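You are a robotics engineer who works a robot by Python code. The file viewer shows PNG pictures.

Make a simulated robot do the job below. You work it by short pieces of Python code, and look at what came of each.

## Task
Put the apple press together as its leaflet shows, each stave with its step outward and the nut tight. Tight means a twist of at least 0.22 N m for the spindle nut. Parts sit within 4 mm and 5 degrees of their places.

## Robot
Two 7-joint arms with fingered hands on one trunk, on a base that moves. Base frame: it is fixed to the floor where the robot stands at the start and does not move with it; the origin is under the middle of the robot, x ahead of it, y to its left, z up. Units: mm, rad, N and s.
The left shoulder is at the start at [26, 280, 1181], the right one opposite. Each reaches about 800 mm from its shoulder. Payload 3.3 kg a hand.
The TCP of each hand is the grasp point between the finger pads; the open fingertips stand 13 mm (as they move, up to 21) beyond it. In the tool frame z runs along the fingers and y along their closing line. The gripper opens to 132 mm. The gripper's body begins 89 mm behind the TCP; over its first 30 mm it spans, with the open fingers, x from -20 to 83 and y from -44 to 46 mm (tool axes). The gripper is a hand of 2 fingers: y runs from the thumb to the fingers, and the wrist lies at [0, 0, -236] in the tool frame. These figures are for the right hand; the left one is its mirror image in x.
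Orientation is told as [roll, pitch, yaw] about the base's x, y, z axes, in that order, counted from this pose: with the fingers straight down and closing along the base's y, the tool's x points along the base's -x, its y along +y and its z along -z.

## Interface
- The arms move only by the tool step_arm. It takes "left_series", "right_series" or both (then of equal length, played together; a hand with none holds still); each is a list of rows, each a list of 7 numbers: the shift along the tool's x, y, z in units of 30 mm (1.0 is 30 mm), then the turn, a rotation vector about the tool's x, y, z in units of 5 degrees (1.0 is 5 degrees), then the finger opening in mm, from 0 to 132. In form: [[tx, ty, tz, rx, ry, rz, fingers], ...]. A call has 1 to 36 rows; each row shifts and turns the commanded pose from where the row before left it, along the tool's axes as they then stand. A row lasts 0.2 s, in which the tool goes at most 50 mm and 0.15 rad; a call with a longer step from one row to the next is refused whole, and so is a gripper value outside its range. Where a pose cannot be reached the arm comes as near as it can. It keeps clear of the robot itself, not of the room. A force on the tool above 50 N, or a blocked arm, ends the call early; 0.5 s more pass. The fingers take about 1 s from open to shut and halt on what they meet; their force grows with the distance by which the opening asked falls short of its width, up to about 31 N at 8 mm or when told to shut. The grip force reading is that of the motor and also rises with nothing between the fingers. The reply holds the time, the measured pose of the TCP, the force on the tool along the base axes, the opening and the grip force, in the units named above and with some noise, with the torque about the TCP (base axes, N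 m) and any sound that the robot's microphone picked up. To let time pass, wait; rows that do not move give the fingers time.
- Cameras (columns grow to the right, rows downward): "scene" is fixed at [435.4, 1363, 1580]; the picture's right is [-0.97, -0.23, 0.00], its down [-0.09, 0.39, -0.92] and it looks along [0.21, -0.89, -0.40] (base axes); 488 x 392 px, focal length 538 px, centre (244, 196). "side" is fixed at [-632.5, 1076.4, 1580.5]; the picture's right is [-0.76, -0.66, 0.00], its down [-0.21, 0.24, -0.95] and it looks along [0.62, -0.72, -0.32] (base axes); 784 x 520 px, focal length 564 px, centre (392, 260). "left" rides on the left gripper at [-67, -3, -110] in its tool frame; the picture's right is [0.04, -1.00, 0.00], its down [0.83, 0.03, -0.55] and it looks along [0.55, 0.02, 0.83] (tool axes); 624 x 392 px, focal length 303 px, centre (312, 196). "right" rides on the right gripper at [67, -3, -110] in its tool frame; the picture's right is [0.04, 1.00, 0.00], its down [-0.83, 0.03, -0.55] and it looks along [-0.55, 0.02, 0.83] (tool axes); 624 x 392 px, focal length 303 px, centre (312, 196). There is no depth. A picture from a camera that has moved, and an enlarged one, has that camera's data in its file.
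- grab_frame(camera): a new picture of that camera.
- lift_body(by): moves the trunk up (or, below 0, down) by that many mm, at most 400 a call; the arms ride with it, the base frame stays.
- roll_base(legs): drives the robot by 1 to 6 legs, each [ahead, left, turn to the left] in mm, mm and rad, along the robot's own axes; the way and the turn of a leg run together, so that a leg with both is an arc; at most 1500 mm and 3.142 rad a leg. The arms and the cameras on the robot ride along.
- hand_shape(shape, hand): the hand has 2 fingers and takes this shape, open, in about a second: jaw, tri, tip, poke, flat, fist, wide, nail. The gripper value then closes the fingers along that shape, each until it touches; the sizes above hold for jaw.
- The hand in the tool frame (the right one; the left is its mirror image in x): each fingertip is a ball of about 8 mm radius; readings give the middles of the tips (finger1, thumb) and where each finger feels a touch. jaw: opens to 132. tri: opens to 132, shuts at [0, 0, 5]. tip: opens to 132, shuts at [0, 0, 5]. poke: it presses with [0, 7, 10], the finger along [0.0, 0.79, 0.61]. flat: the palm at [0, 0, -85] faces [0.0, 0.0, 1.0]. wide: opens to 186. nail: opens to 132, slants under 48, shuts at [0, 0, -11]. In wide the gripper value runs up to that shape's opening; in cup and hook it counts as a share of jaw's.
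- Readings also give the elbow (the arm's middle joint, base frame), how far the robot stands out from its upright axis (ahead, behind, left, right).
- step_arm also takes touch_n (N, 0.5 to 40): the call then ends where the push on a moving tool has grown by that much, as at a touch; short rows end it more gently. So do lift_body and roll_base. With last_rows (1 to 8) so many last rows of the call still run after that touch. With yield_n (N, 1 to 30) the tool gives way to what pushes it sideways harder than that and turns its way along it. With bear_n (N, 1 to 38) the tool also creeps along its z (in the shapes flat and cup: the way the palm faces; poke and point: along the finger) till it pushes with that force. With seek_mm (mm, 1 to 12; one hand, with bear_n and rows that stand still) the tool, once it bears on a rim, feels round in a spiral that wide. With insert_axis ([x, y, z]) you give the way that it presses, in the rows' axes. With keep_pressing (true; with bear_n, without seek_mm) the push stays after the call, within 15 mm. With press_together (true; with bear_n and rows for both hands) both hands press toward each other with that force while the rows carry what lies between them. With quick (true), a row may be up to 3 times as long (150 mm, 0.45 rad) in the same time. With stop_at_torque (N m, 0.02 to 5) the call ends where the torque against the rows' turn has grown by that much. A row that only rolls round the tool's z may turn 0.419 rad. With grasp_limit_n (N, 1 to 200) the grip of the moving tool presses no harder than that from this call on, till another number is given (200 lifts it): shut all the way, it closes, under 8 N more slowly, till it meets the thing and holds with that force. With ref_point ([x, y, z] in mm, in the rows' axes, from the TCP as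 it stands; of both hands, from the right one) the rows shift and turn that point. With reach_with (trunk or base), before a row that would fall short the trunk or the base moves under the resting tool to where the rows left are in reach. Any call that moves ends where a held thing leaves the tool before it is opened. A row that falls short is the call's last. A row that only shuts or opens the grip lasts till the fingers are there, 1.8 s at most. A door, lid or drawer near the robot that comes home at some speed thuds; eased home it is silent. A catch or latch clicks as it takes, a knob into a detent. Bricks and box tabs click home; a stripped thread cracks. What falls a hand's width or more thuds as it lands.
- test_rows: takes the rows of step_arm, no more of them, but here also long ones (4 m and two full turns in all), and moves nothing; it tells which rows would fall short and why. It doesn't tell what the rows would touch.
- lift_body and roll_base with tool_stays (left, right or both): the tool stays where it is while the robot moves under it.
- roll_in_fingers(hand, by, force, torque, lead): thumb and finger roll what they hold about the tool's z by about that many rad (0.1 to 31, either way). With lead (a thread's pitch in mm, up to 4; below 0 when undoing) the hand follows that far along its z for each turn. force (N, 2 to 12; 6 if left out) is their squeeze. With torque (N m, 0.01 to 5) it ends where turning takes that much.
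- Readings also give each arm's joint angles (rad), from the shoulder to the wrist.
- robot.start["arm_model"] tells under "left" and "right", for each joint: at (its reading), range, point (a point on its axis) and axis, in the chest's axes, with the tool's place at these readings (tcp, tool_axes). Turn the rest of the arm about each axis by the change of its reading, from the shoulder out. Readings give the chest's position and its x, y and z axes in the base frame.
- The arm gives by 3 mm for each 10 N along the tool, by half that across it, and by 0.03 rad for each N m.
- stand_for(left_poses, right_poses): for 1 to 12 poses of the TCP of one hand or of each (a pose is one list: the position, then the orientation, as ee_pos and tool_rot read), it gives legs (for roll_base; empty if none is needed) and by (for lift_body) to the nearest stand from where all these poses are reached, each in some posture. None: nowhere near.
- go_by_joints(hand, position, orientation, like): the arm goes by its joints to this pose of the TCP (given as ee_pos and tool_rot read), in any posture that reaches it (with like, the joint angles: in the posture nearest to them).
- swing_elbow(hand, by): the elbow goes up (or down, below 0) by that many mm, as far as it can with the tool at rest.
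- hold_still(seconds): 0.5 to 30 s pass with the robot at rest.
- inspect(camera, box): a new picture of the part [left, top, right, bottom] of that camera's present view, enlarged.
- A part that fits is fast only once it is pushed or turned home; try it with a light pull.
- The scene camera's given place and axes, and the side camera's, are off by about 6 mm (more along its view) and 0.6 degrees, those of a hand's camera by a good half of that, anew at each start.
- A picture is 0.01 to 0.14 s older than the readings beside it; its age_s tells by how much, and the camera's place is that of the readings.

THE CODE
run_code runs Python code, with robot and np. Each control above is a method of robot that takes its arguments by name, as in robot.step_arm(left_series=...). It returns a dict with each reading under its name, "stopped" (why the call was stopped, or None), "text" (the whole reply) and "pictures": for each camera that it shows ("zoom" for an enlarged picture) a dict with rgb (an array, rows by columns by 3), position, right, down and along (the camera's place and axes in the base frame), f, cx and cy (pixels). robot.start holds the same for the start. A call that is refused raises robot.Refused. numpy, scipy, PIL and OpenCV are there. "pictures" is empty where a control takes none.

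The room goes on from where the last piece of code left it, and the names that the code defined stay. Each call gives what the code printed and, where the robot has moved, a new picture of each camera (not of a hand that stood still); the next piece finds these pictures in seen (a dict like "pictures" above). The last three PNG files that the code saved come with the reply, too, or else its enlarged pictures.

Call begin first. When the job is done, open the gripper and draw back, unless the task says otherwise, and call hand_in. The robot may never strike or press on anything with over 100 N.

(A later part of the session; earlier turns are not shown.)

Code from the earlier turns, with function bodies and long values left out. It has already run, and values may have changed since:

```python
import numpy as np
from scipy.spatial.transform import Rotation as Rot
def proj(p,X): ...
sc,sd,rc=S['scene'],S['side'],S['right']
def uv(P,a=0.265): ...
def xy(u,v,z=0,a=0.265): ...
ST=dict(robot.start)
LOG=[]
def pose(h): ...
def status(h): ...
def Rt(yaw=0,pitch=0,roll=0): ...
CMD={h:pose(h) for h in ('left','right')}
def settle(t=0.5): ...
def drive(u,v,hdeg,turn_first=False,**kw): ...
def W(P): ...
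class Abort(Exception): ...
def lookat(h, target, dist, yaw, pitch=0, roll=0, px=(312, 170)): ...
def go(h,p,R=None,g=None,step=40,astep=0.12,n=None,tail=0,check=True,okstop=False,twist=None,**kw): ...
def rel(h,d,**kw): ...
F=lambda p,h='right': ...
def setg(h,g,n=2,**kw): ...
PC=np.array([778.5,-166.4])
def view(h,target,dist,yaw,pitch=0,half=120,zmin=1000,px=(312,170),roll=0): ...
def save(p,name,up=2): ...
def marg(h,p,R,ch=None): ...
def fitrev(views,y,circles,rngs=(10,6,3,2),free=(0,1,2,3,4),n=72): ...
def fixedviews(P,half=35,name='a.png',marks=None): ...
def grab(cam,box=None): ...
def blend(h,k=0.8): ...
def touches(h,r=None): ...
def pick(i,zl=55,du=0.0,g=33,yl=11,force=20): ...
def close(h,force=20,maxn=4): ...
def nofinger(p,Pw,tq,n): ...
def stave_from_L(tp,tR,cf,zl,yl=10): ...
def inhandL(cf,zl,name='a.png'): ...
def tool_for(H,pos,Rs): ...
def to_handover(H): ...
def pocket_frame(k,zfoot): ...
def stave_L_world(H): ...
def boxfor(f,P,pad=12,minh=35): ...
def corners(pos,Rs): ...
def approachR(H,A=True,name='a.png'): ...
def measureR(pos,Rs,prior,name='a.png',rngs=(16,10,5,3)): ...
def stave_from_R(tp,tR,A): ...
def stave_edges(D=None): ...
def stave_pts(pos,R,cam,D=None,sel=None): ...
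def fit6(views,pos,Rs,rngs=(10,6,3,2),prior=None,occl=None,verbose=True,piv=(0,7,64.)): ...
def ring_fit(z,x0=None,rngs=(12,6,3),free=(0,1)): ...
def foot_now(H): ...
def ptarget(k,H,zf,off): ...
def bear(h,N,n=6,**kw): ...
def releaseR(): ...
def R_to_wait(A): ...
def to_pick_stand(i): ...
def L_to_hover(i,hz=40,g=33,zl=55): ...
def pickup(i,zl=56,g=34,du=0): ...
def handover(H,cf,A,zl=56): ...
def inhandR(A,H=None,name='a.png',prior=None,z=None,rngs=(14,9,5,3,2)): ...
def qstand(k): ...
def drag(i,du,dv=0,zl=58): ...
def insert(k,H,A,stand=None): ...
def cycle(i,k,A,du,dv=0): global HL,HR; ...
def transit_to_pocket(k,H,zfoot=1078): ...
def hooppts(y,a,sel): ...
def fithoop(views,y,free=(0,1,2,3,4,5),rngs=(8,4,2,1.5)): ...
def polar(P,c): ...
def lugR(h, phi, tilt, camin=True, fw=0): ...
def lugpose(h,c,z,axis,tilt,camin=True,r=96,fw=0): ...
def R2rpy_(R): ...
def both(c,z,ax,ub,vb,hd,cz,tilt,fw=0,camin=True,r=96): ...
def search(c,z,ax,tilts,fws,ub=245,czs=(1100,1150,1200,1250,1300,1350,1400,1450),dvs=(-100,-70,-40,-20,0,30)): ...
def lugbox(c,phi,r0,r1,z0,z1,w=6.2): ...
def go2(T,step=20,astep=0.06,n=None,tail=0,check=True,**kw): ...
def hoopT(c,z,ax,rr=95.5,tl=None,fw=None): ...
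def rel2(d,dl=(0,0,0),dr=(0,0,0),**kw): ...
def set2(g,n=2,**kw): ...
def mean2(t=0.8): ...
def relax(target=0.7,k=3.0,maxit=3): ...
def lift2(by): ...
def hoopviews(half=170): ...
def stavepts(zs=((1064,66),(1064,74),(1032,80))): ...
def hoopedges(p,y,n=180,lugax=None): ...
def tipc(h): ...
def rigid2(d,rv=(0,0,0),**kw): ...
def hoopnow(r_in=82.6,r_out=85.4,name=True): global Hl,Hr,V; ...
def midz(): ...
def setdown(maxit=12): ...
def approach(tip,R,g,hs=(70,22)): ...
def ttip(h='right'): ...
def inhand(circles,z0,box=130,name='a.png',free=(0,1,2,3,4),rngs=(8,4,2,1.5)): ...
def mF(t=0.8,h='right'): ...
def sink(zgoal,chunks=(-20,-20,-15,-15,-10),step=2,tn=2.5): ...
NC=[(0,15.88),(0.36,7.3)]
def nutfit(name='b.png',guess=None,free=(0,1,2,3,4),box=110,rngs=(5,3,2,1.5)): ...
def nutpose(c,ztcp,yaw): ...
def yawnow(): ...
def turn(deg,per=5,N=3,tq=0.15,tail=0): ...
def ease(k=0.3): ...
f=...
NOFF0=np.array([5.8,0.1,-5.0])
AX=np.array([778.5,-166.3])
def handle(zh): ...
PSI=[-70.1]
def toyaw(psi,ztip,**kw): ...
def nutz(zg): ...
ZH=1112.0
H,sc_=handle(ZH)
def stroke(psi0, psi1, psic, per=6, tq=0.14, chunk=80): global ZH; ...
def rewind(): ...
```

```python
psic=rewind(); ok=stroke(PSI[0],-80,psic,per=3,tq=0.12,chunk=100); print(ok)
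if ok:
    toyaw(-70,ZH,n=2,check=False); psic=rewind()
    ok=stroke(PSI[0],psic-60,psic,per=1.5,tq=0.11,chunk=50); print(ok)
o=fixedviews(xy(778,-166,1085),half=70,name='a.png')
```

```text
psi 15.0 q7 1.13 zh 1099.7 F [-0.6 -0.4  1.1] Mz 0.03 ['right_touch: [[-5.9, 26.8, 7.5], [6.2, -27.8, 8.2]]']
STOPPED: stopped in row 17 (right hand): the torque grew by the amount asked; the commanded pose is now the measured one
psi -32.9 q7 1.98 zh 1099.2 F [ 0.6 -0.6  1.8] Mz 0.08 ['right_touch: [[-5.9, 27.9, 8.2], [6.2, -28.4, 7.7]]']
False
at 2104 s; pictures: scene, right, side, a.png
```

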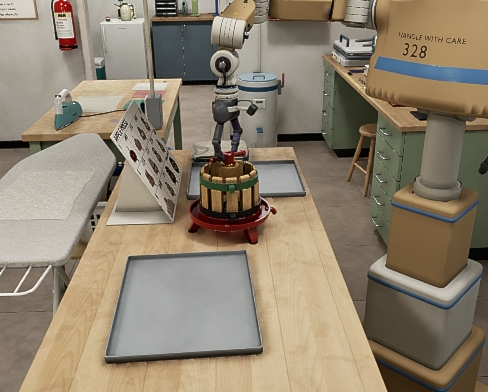

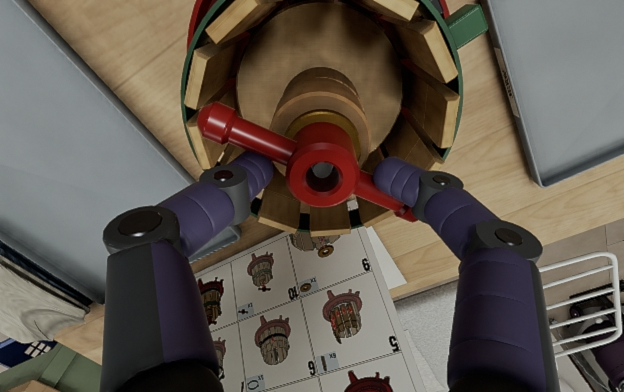

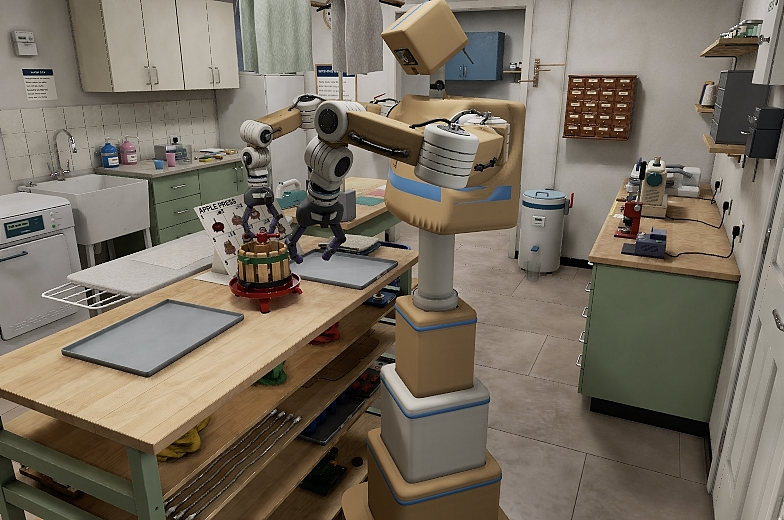

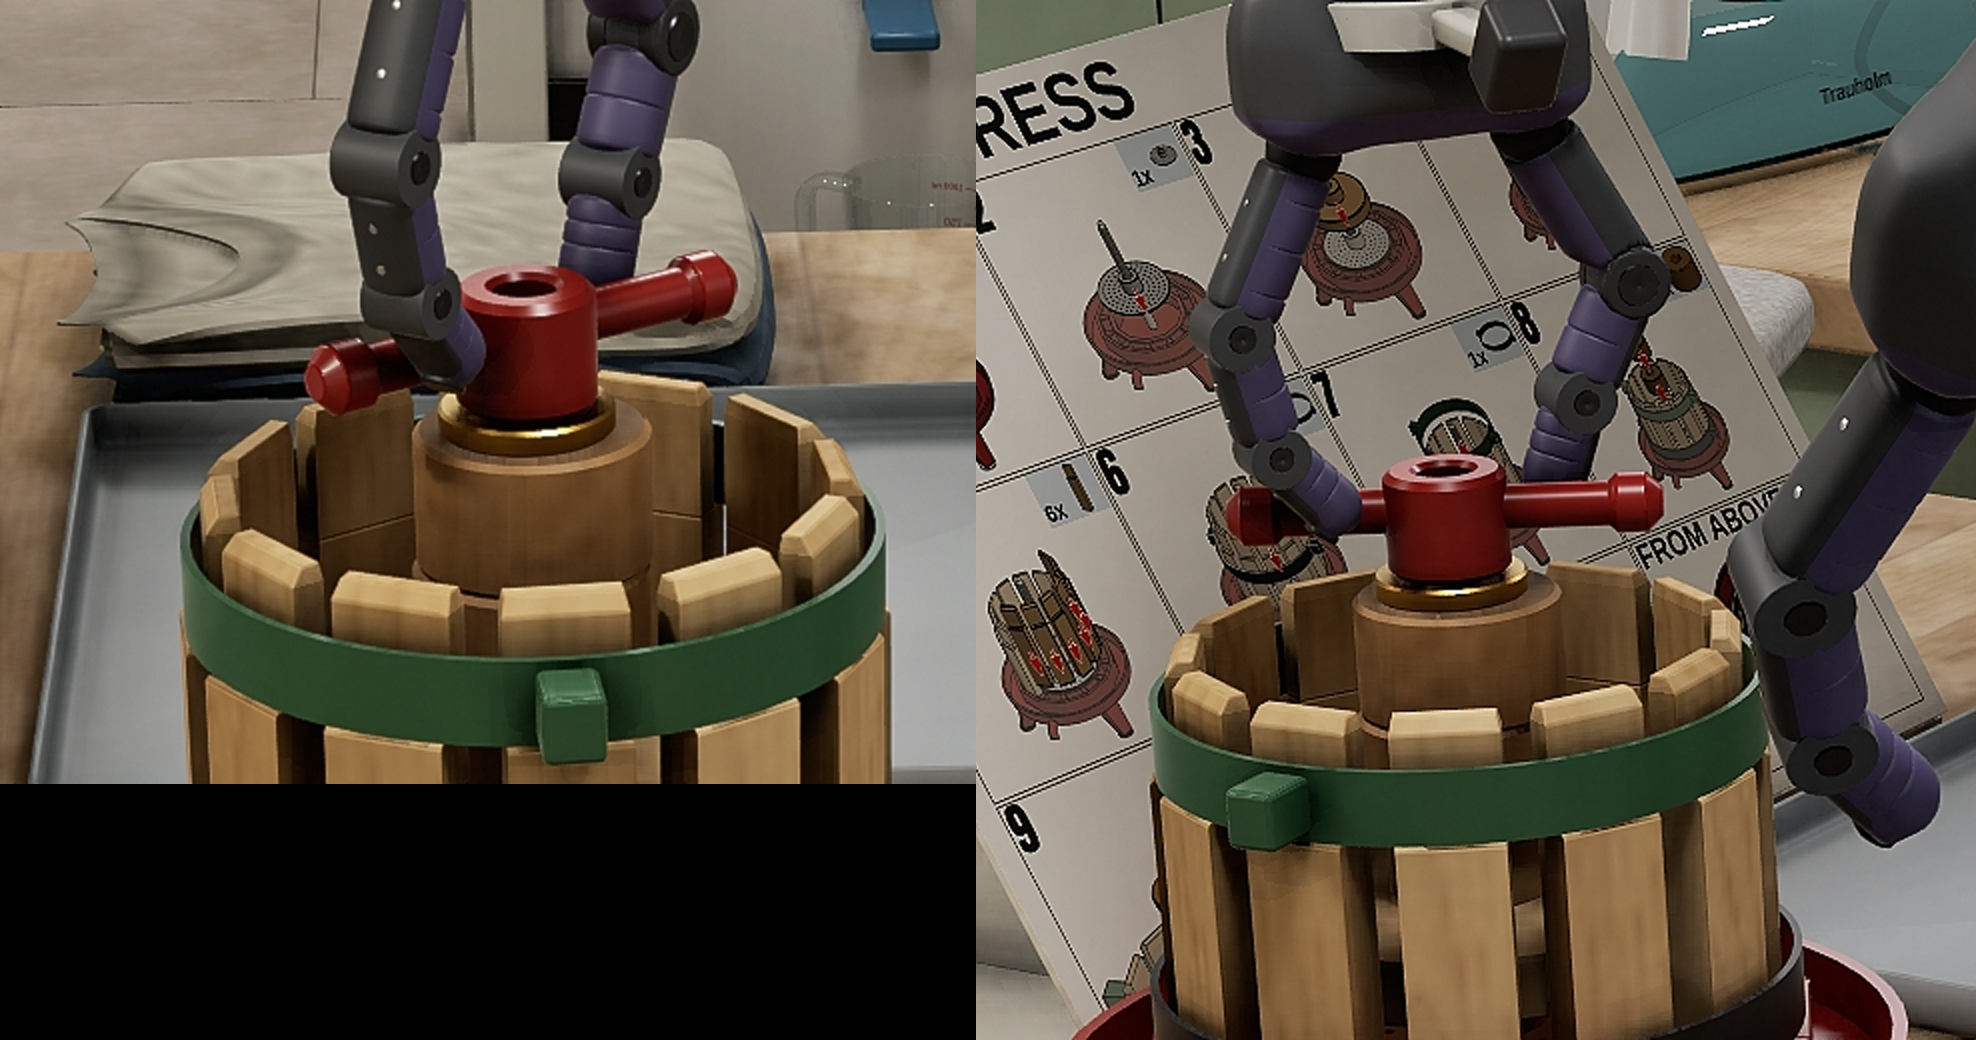

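```python
def mz(n=6):
    M=[];Fs=[]
    for i in range(n):
        r=settle(0.5); M.append(r['right_moment'][2]); Fs.append(r['right_mean force'])
    return float(np.mean(M)),float(np.std(M)/np.sqrt(n)),uv(np.mean(Fs,0)).round(1)
TQ=[]
def stepturn(d,n=6):
    R=CMD['right'][1]@Rot.from_rotvec([0,0,np.radians(d)]).as_matrix()
    r=go('right',CMD['right'][0]+[0,0,-d/90],R,n=max(2,int(abs(d)*2)),check=False); PSI[0]-=d
    m=mz(n); TQ.append((PSI[0],m[0])); print('psi %.1f (read %.1f) Mz %.3f +-%.3f'%(PSI[0],yawnow()-360,m[0],m[1]),m[2],'w',ST['right_width']); return m[0]
print(mz(8))
for k in range(10):
    m=stepturn(2)
    if m>0.2: break
```

```text
(0.07, 0.009682458365518542, array([0.2, 0.3, 1.5]))
psi -34.9 (read -34.7) Mz 0.173 +-0.008 [ 2.3 -0.3  1.9] w 44.7
psi -36.9 (read -37.0) Mz 0.168 +-0.006 [ 0.5 -0.6  1.7] w 44.0
psi -38.9 (read -38.8) Mz 0.207 +-0.010 [-0.2 -1.9  3.9] w 43.9
at 2121 s; pictures: scene, right, side
```

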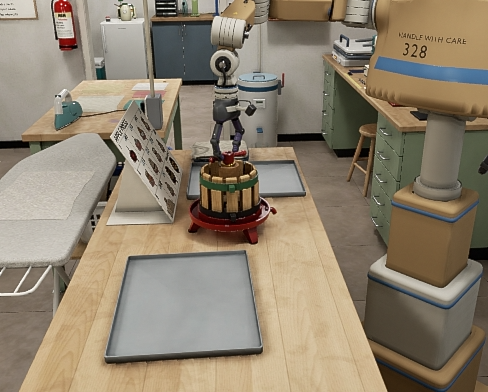

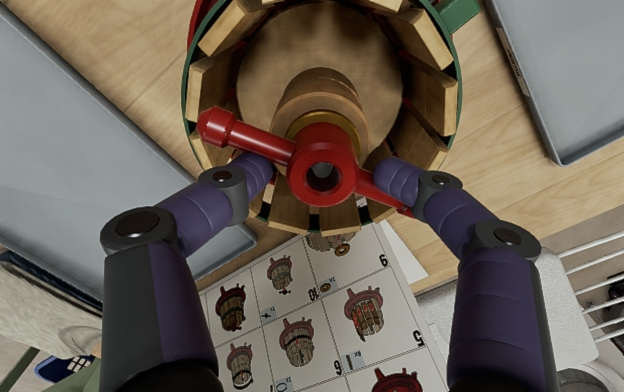

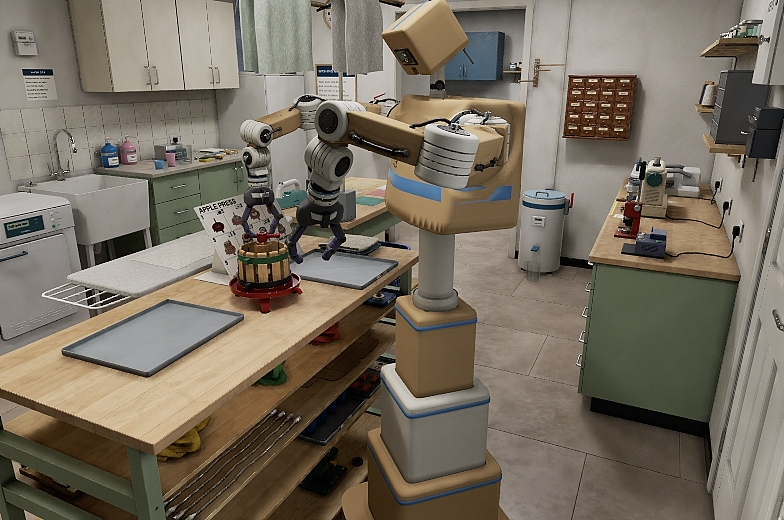

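```python
stepturn(-12,10); z0=TQ[-1][1]
rel('right',[0,0,-3],n=2,check=False); settle(); ZH=1096.5; print(ttip(),handle(ZH),nutz(ZH+8))
def snap(): 
    c=proj(sc,xy(778,-166,1097)); return grab('scene',[c[0]-41,c[1]-33,c[0]+41,c[1]+33])['rgb']
SN=[snap()]
stepturn(6)
for k in range(12):
    m=stepturn(1.5); print(touches('right',{'right_touch':ST.get('right_touch')}) if False else [l for l in LOG[-1].split('\n') if 'right_touch' in l],handle(ZH)); SN.append(snap())
    if m-z0>0.27: break
```

```text
psi -26.9 (read -27.3) Mz 0.005 +-0.006 [-0.2 -0.1  0.1] w 44.9
rev [ 778.22 -167.57 1104.17] [0. 0.] 143 0.27
[ 778.34 -167.15 1096.11] (np.float64(29.82909006757381), np.float64(0.84)) [ 778.22 -167.57 1104.17]
psi -32.9 (read -33.0) Mz 0.027 +-0.007 [-0.  -0.1  0.3] w 44.1
psi -34.4 (read -34.5) Mz 0.095 +-0.006 [-0.4  0.2  0. ] w 44.0
['right_touch: [[-6.3, 27.0, 6.0], [5.7, -27.9, 6.1]]'] (np.float64(29.389019191363325), np.float64(0.73))
psi -35.9 (read -36.0) Mz 0.165 +-0.013 [ 0.8 -0.4 -0.4] w 43.7
['right_touch: [[-5.8, 26.7, 6.1], [5.9, -27.6, 5.6]]'] (np.float64(27.723333763470297), np.float64(0.72))
psi -37.4 (read -37.2) Mz 0.205 +-0.012 [0.6 0.  0.2] w 42.9
['right_touch: [[-4.7, 28.0, 7.3], [5.6, -27.7, 5.9]]'] (np.float64(27.580754858620256), np.float64(0.74))
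psi -38.9 (read -38.8) Mz 0.223 +-0.005 [0.  0.5 0.1] w 44.0
['right_touch: [[-4.9, 28.2, 6.0], [6.2, -27.3, 5.9]]'] (np.float64(26.32586275339286), np.float64(0.75))
psi -40.4 (read -40.2) Mz 0.245 +-0.008 [-0.1  0.2  1.1] w 43.9
['right_touch: [[-4.8, 27.3, 7.4], [6.3, -28.5, 5.5]]'] (np.float64(25.656248130101428), np.float64(0.74))
psi -41.9 (read -41.7) Mz 0.287 +-0.006 [-0.2 -0.2  1.2] w 43.6
['right_touch: [[-4.4, 27.9, 5.9], [5.9, -28.0, 5.5]]'] (np.float64(23.52930998323611), np.float64(0.74))
at 2162 s; pictures: scene, right, side, 2738_zoom.png, 2747_zoom.png, 2756_zoom.png
```

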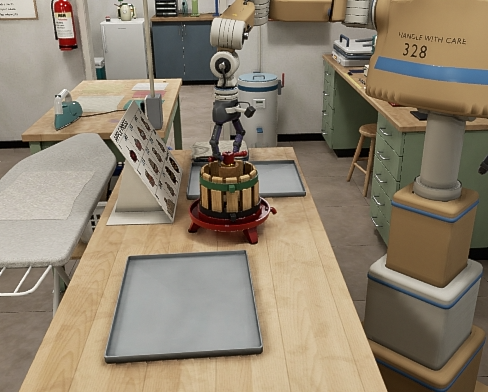

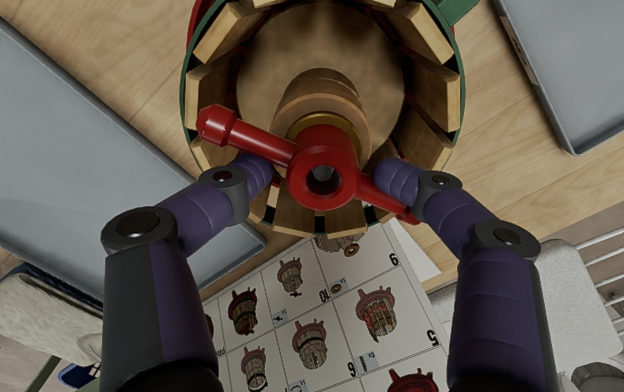

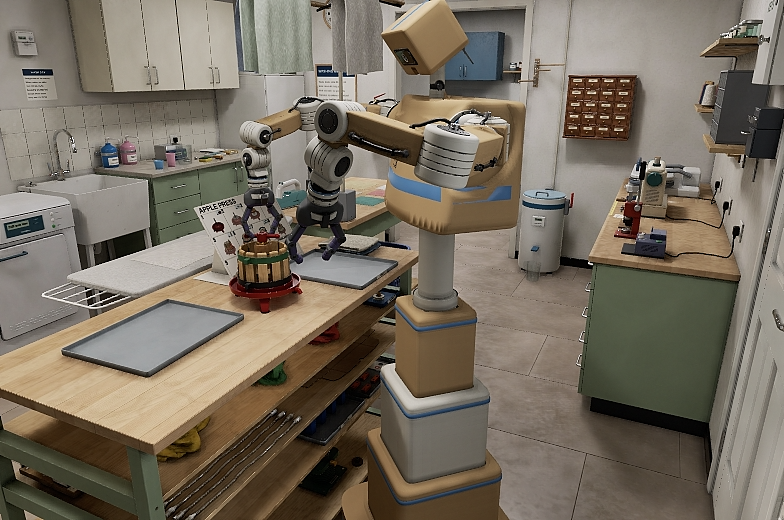

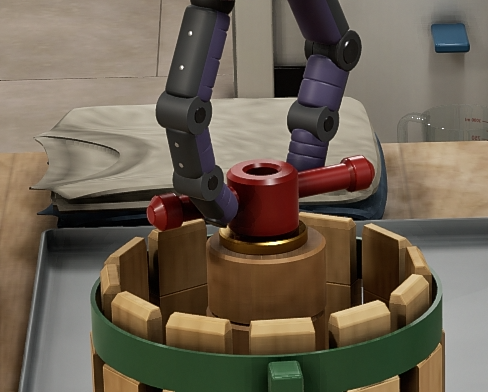

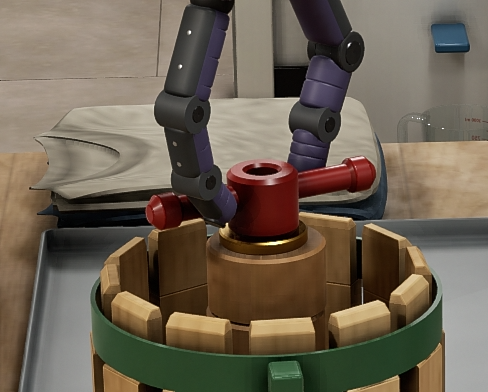

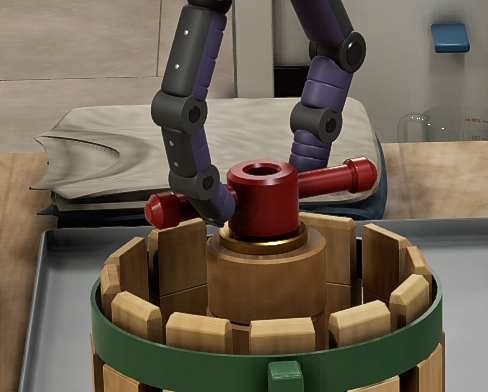

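```python
for k in range(5):
    m=stepturn(1.2,8)
    if m-z0>0.33: break
print(handle(ZH)); Hfin=handle(ZH)[0]
stepturn(-16,8); print(handle(ZH))
rel('right',[0,0,40],step=8); settle(); print(handle(ZH+1.5))
o=fixedviews(xy(778,-166,1080),half=60,name='a.png')
```

```text
psi -43.1 (read -43.1) Mz 0.282 +-0.011 [-0.3 -0.4  1.2] w 43.6
psi -44.3 (read -44.0) Mz 0.295 +-0.009 [-0.8 -0.7  1.6] w 43.1
psi -45.5 (read -45.1) Mz 0.320 +-0.008 [ 0.8 -0.6  2.8] w 43.9
psi -46.7 (read -46.2) Mz 0.331 +-0.008 [ 0.1 -0.4  2. ] w 44.5
psi -47.9 (read -47.3) Mz 0.341 +-0.012 [ 1.3 -0.9  3.4] w 44.1
(np.float64(18.647673685644246), np.float64(0.68))
psi -31.9 (read -32.4) Mz 0.006 +-0.007 [-0.1  0.1  0.1] w 43.4
(np.float64(20.202975198798473), np.float64(0.95))
(np.float64(18.59898682573152), np.float64(0.8))
at 2198 s; pictures: scene, right, side, a.png
```

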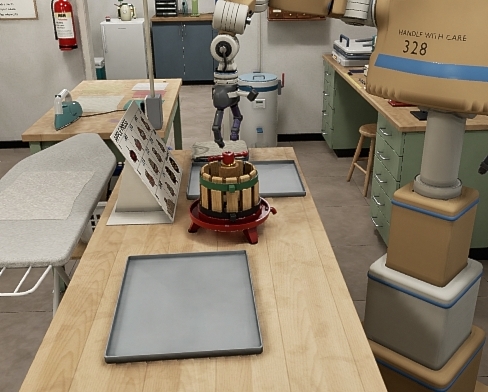

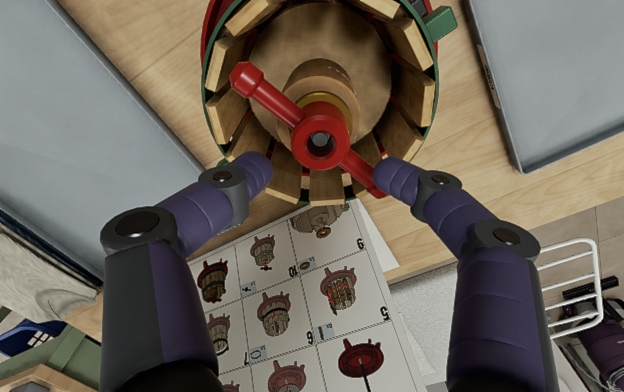

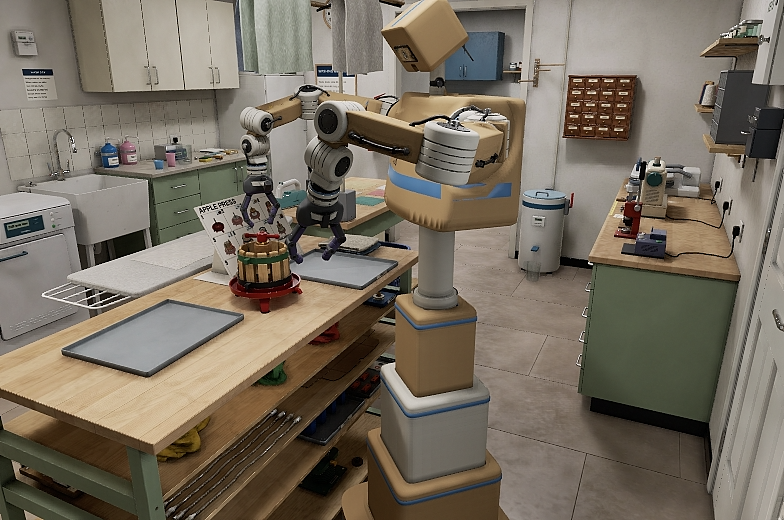

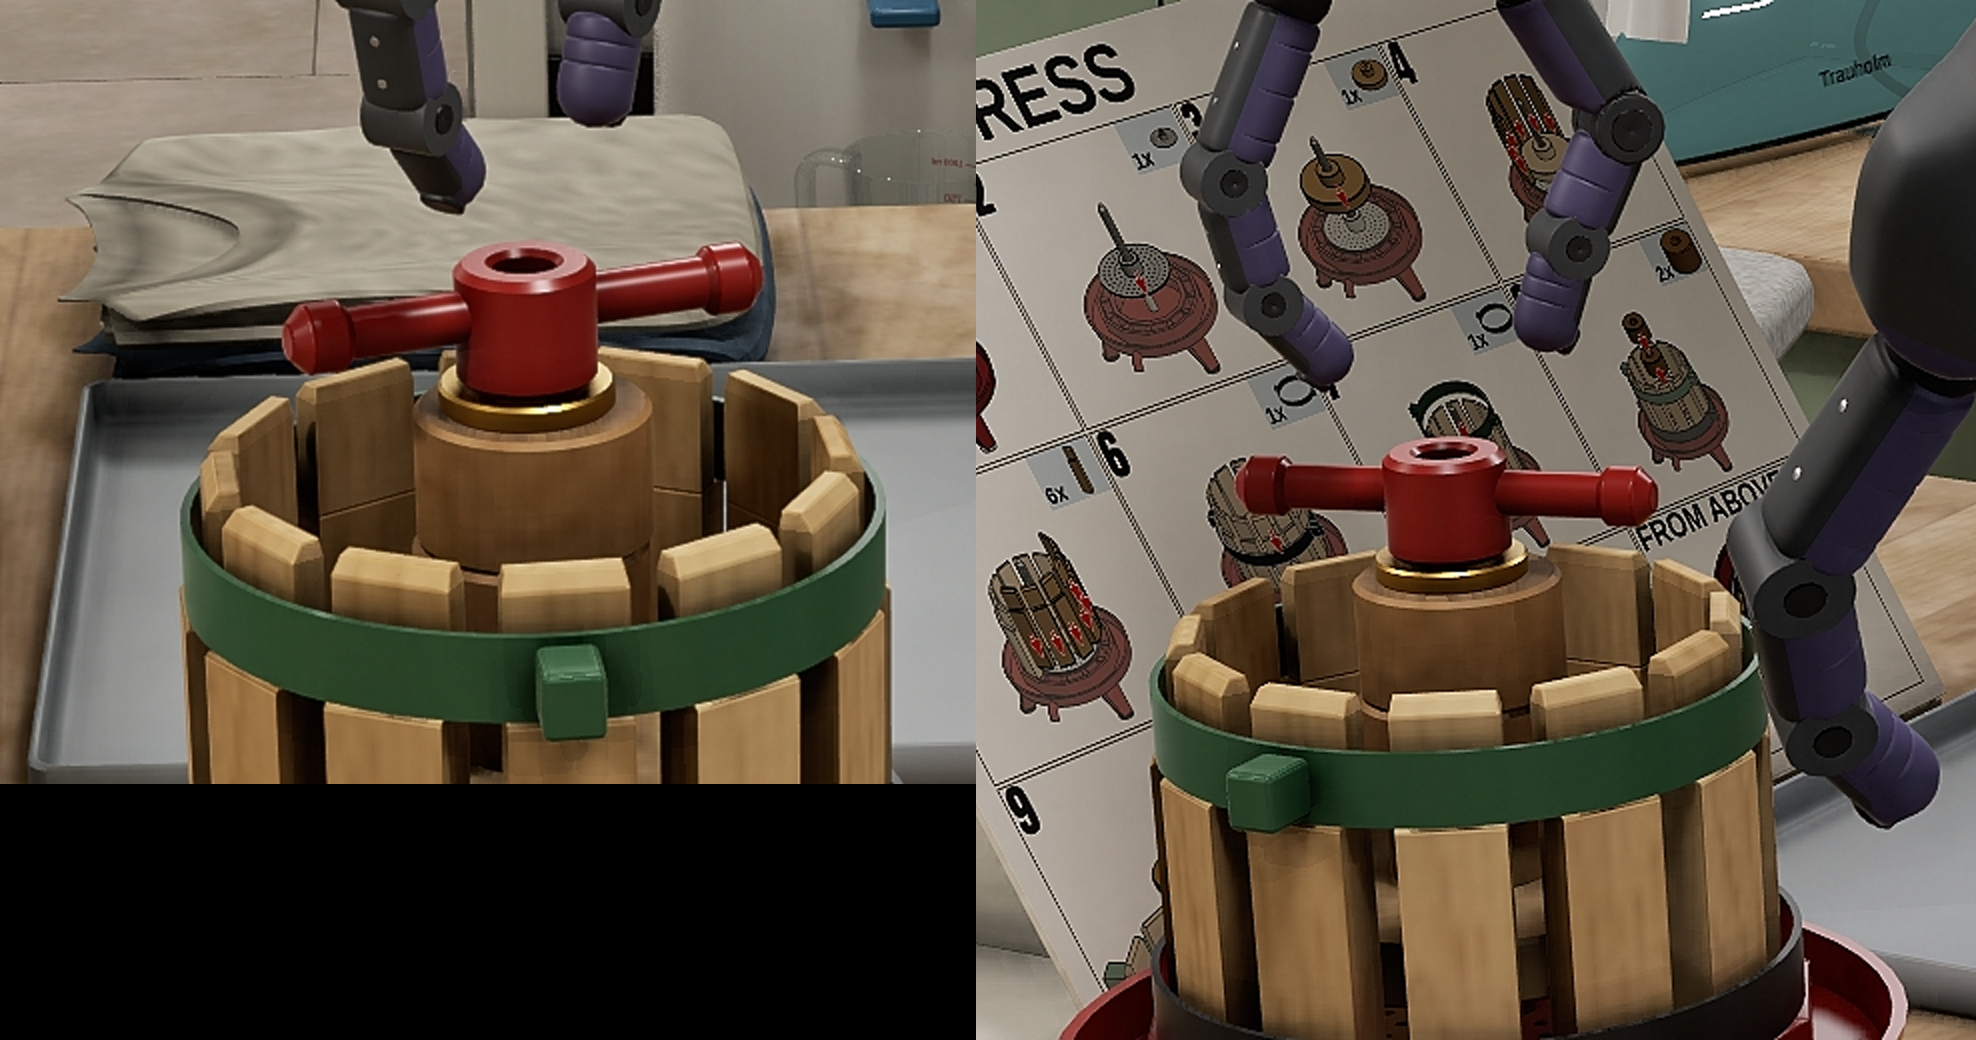

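```python
rel('right',[0,0,25],step=15); setg('right',132,5)
out=[]
try:
    p,R=lookat('right',xy(*PC,1078),300,50,-48); print(uv(p),marg('right',p,R))
    go('right',np.r_[p[:2],1165],Rt(np.radians(50)),step=25); go('right',p+[0,0,70],R,step=25)
    v1=view('right',xy(*PC,1078),300,50,-48,half=45,zmin=990); save(v1[1],'a.png')
    c=proj(v1[0],xy(*PC,1015)); z=grab('right',[c[0]-170,c[1]-107,c[0]+170,c[1]+107]); save(z,'b.png')
except Abort as e: print(e)
```

```text
[ 673.99 -294.42 1123.57] (np.float64(0.07), array([ 1.93,  2.4 , -2.5 ,  2.45, -0.36, -0.44, -0.55]))
right hand would fall short: row 3, 4, 5, 6, 7 (row 3: joint 4, 5 at its end (1 is at the shoulder); short by 3.0 mm and 0.087 rad; the last pose is in reach with the trunk moved by -300.0 mm; with reach_with the robot looks for a place from which the rows are in reach)
right fingertips at the last pose, as now bent (base frame): [[661.0, -72.0, 1188.0], [796.0, -135.0, 1188.0]]
at 2204 s; pictures: scene, right, side
```

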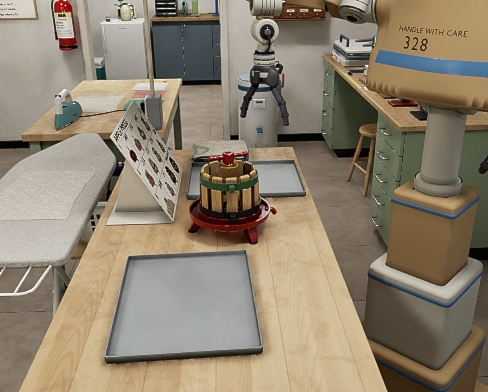

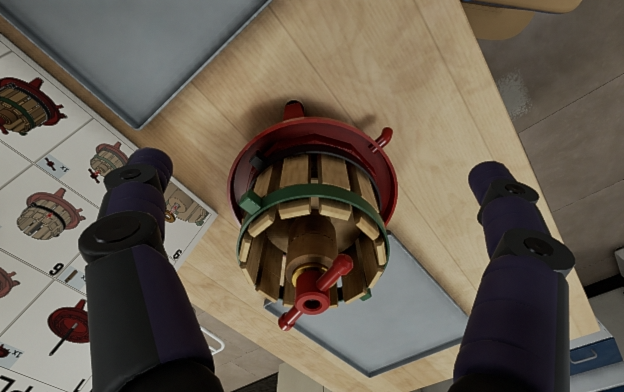

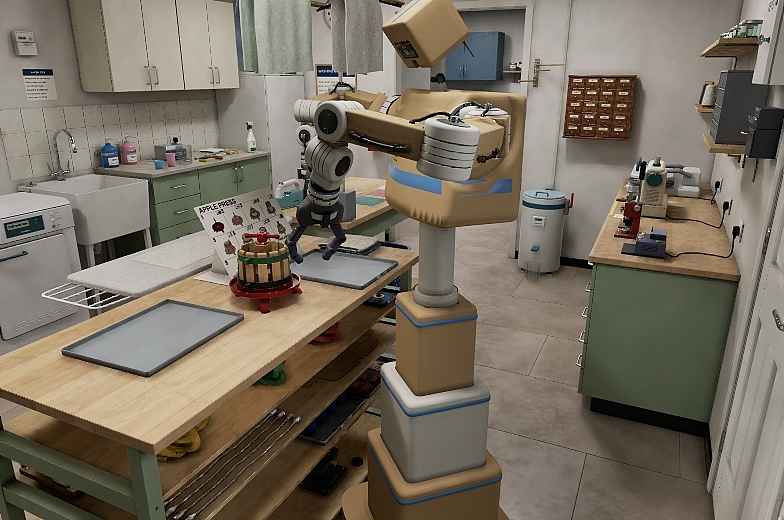

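```python
p,R=lookat('right',xy(*PC,1078),310,78,-24,px=(312,320)); print(uv(p),marg('right',p,R))
go('right',np.r_[p[:2],1140],Rt(np.radians(78)),step=25); go('right',p+[0,0,40],R,step=25)
v1=view('right',xy(*PC,1078),310,78,-24,half=55,zmin=990,px=(312,320)); save(v1[1],'a.png')
c=proj(v1[0],xy(*PC,1015)); z=grab('right',[c[0]-170,c[1]-107,c[0]+170,c[1]+107]); save(z,'b.png')
```

```text
[ 743.28 -362.36 1059.7 ] (np.float64(0.66), array([ 1.2 ,  1.74, -1.86,  1.85, -0.55,  0.09, -0.51]))
at 2208 s; pictures: scene, right, side, a.png, b.png
```

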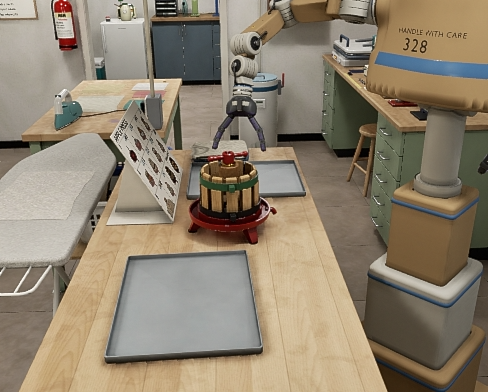

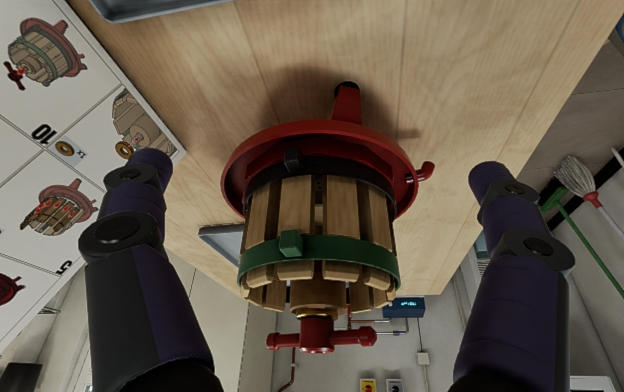

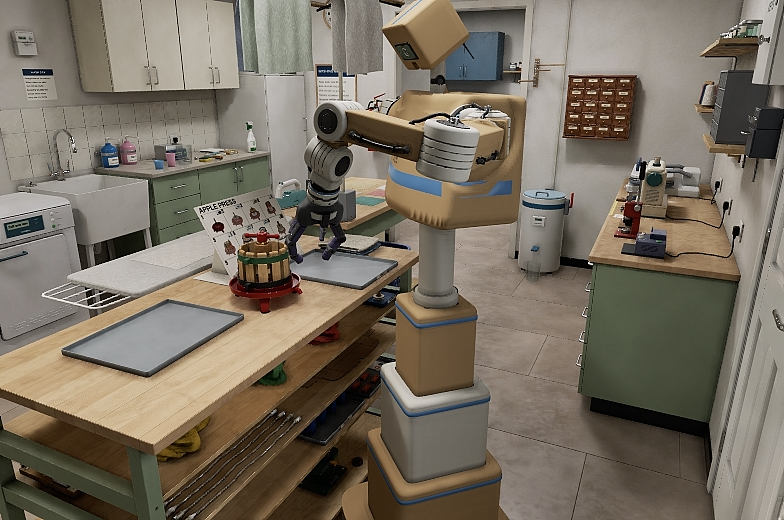

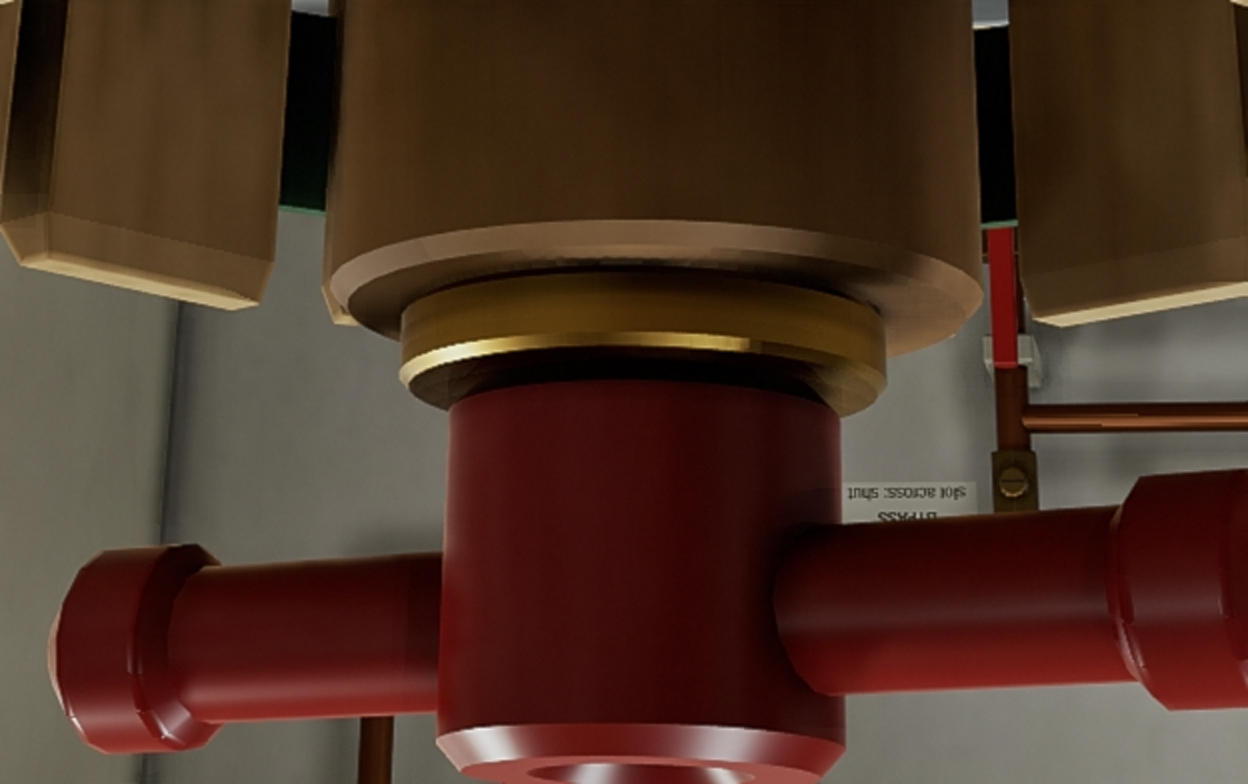

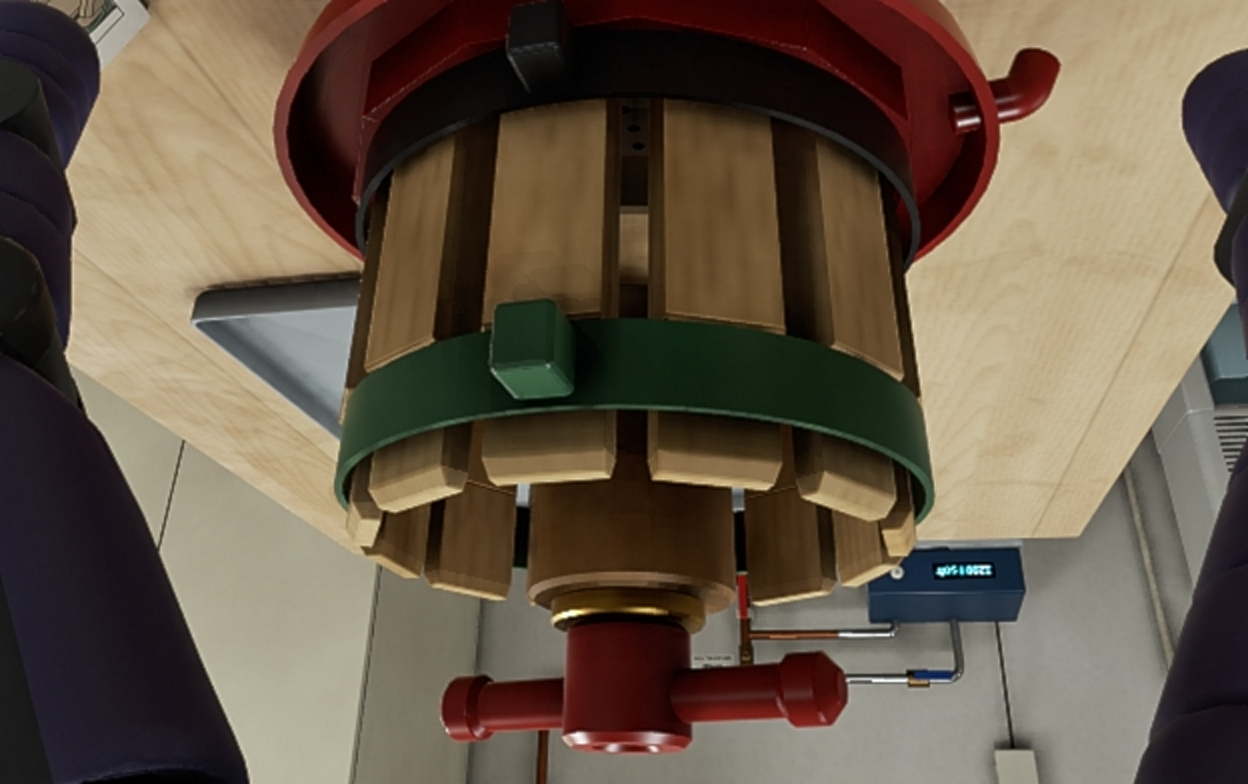

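```python
go('right',xy(760,-380,1160),Rt(np.radians(0)),step=25)
try:
    v2=view('right',xy(1000,-500,1000),330,0,-25,half=170,zmin=1050); save(v2[1],'b.png')
except Abort as e: print(e)
go('right',xy(760,-330,1170),Rt(np.radians(0)),step=25)
for yaw in (-30,0,30,60):
    p,R=lookat('right',xy(*PC,1040),290,yaw,25); m=marg('right',p,R); print(yaw,uv(p).round(0),m[0])
```

```text
-30 [ 774. -166. 1201.] 0.23
0 [ 774. -168. 1201.] None
30 [ 776. -170. 1201.] None
60 [ 778. -171. 1201.] None
at 2217 s; pictures: scene, right, side, b.png
```

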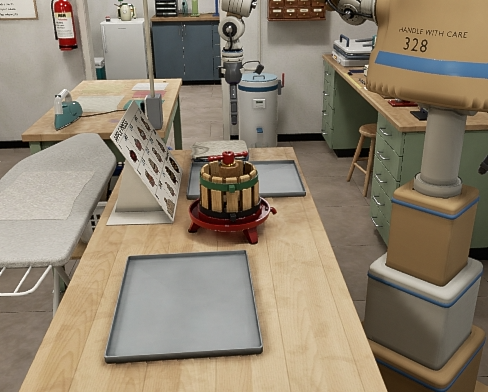

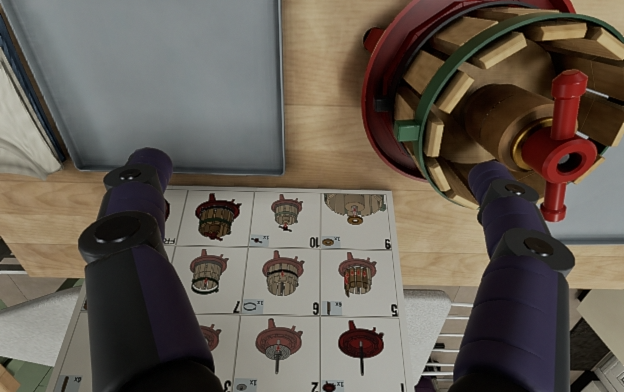

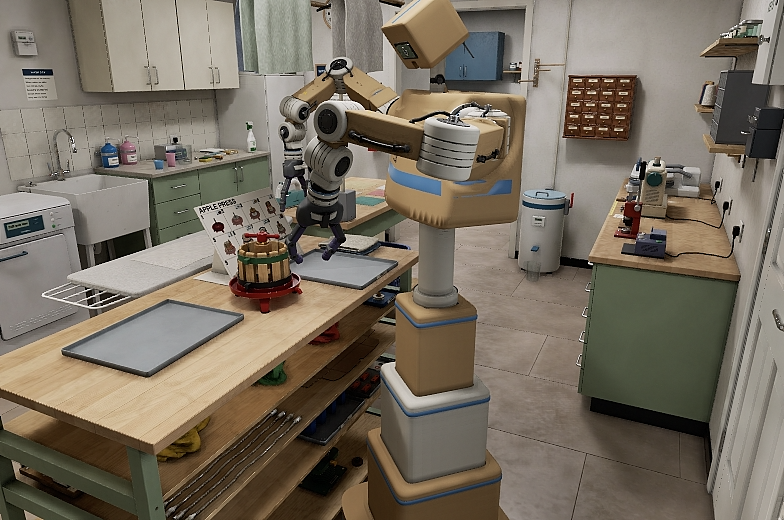

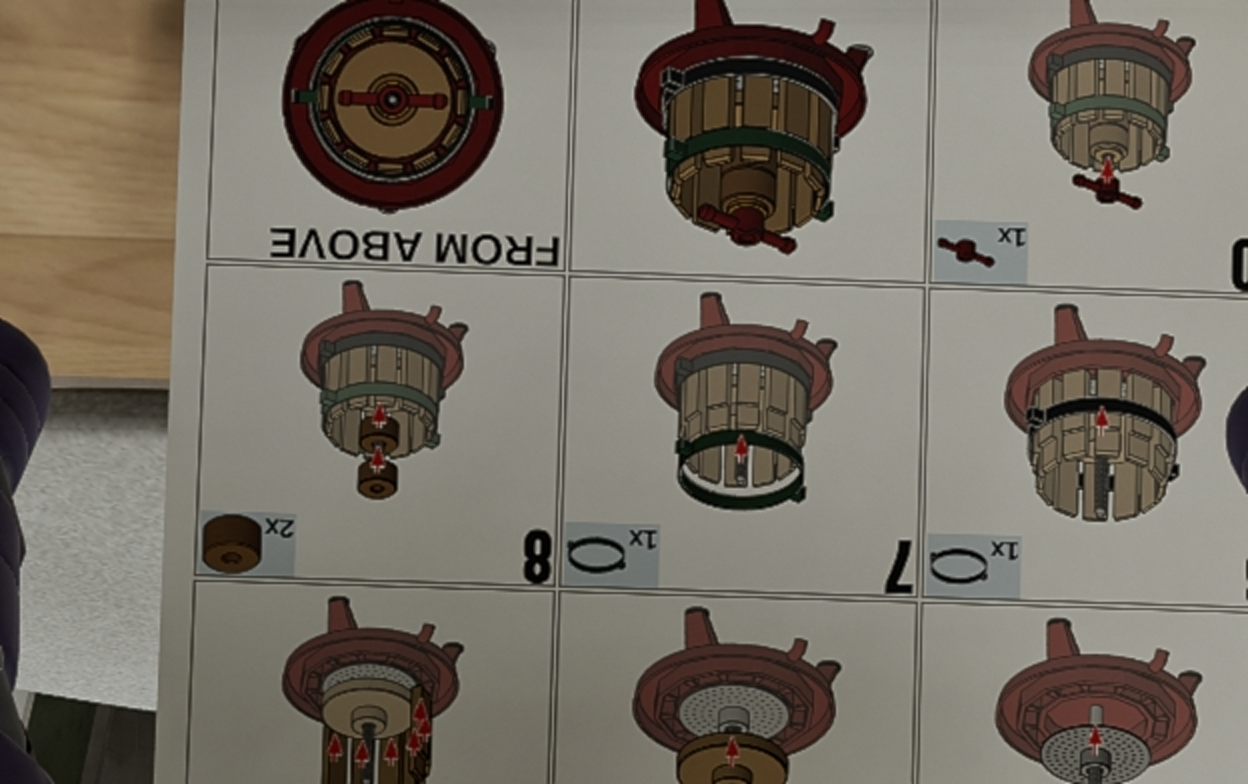

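```python
for pitch in (22,15,8):
    try:
        v3=view('right',xy(*PC,1030),290,-35,pitch,half=175,zmin=1150); save(v3[1],'b.png'); break
    except (Abort,AssertionError) as e: print(pitch,str(e)[:80])
go('right',xy(740,-330,1175),Rt(np.radians(-20)),g=132,step=25)
setg('left',132,5)
drive(60,-180,45); settle(2); print(uv(pose('right')[0]),uv(pose('left')[0]),ST['right_width'],ST['left_width'])
o=fixedviews(xy(778,-166,1000),half=170,name='a.png')
print([l for t in LOG for l in t.split('\n') if any(w in l.lower() for w in ('thud','crack','bump','sound','heard'))][:10])
```

```text
base [  55.7  -181.53   44.98]
[ 601.95 -330.49 1174.4 ] [ 159.79  269.97 1223.3 ] 131.4 131.8
[]
at 2229 s; pictures: scene, right, left, side, b.png, a.png
```

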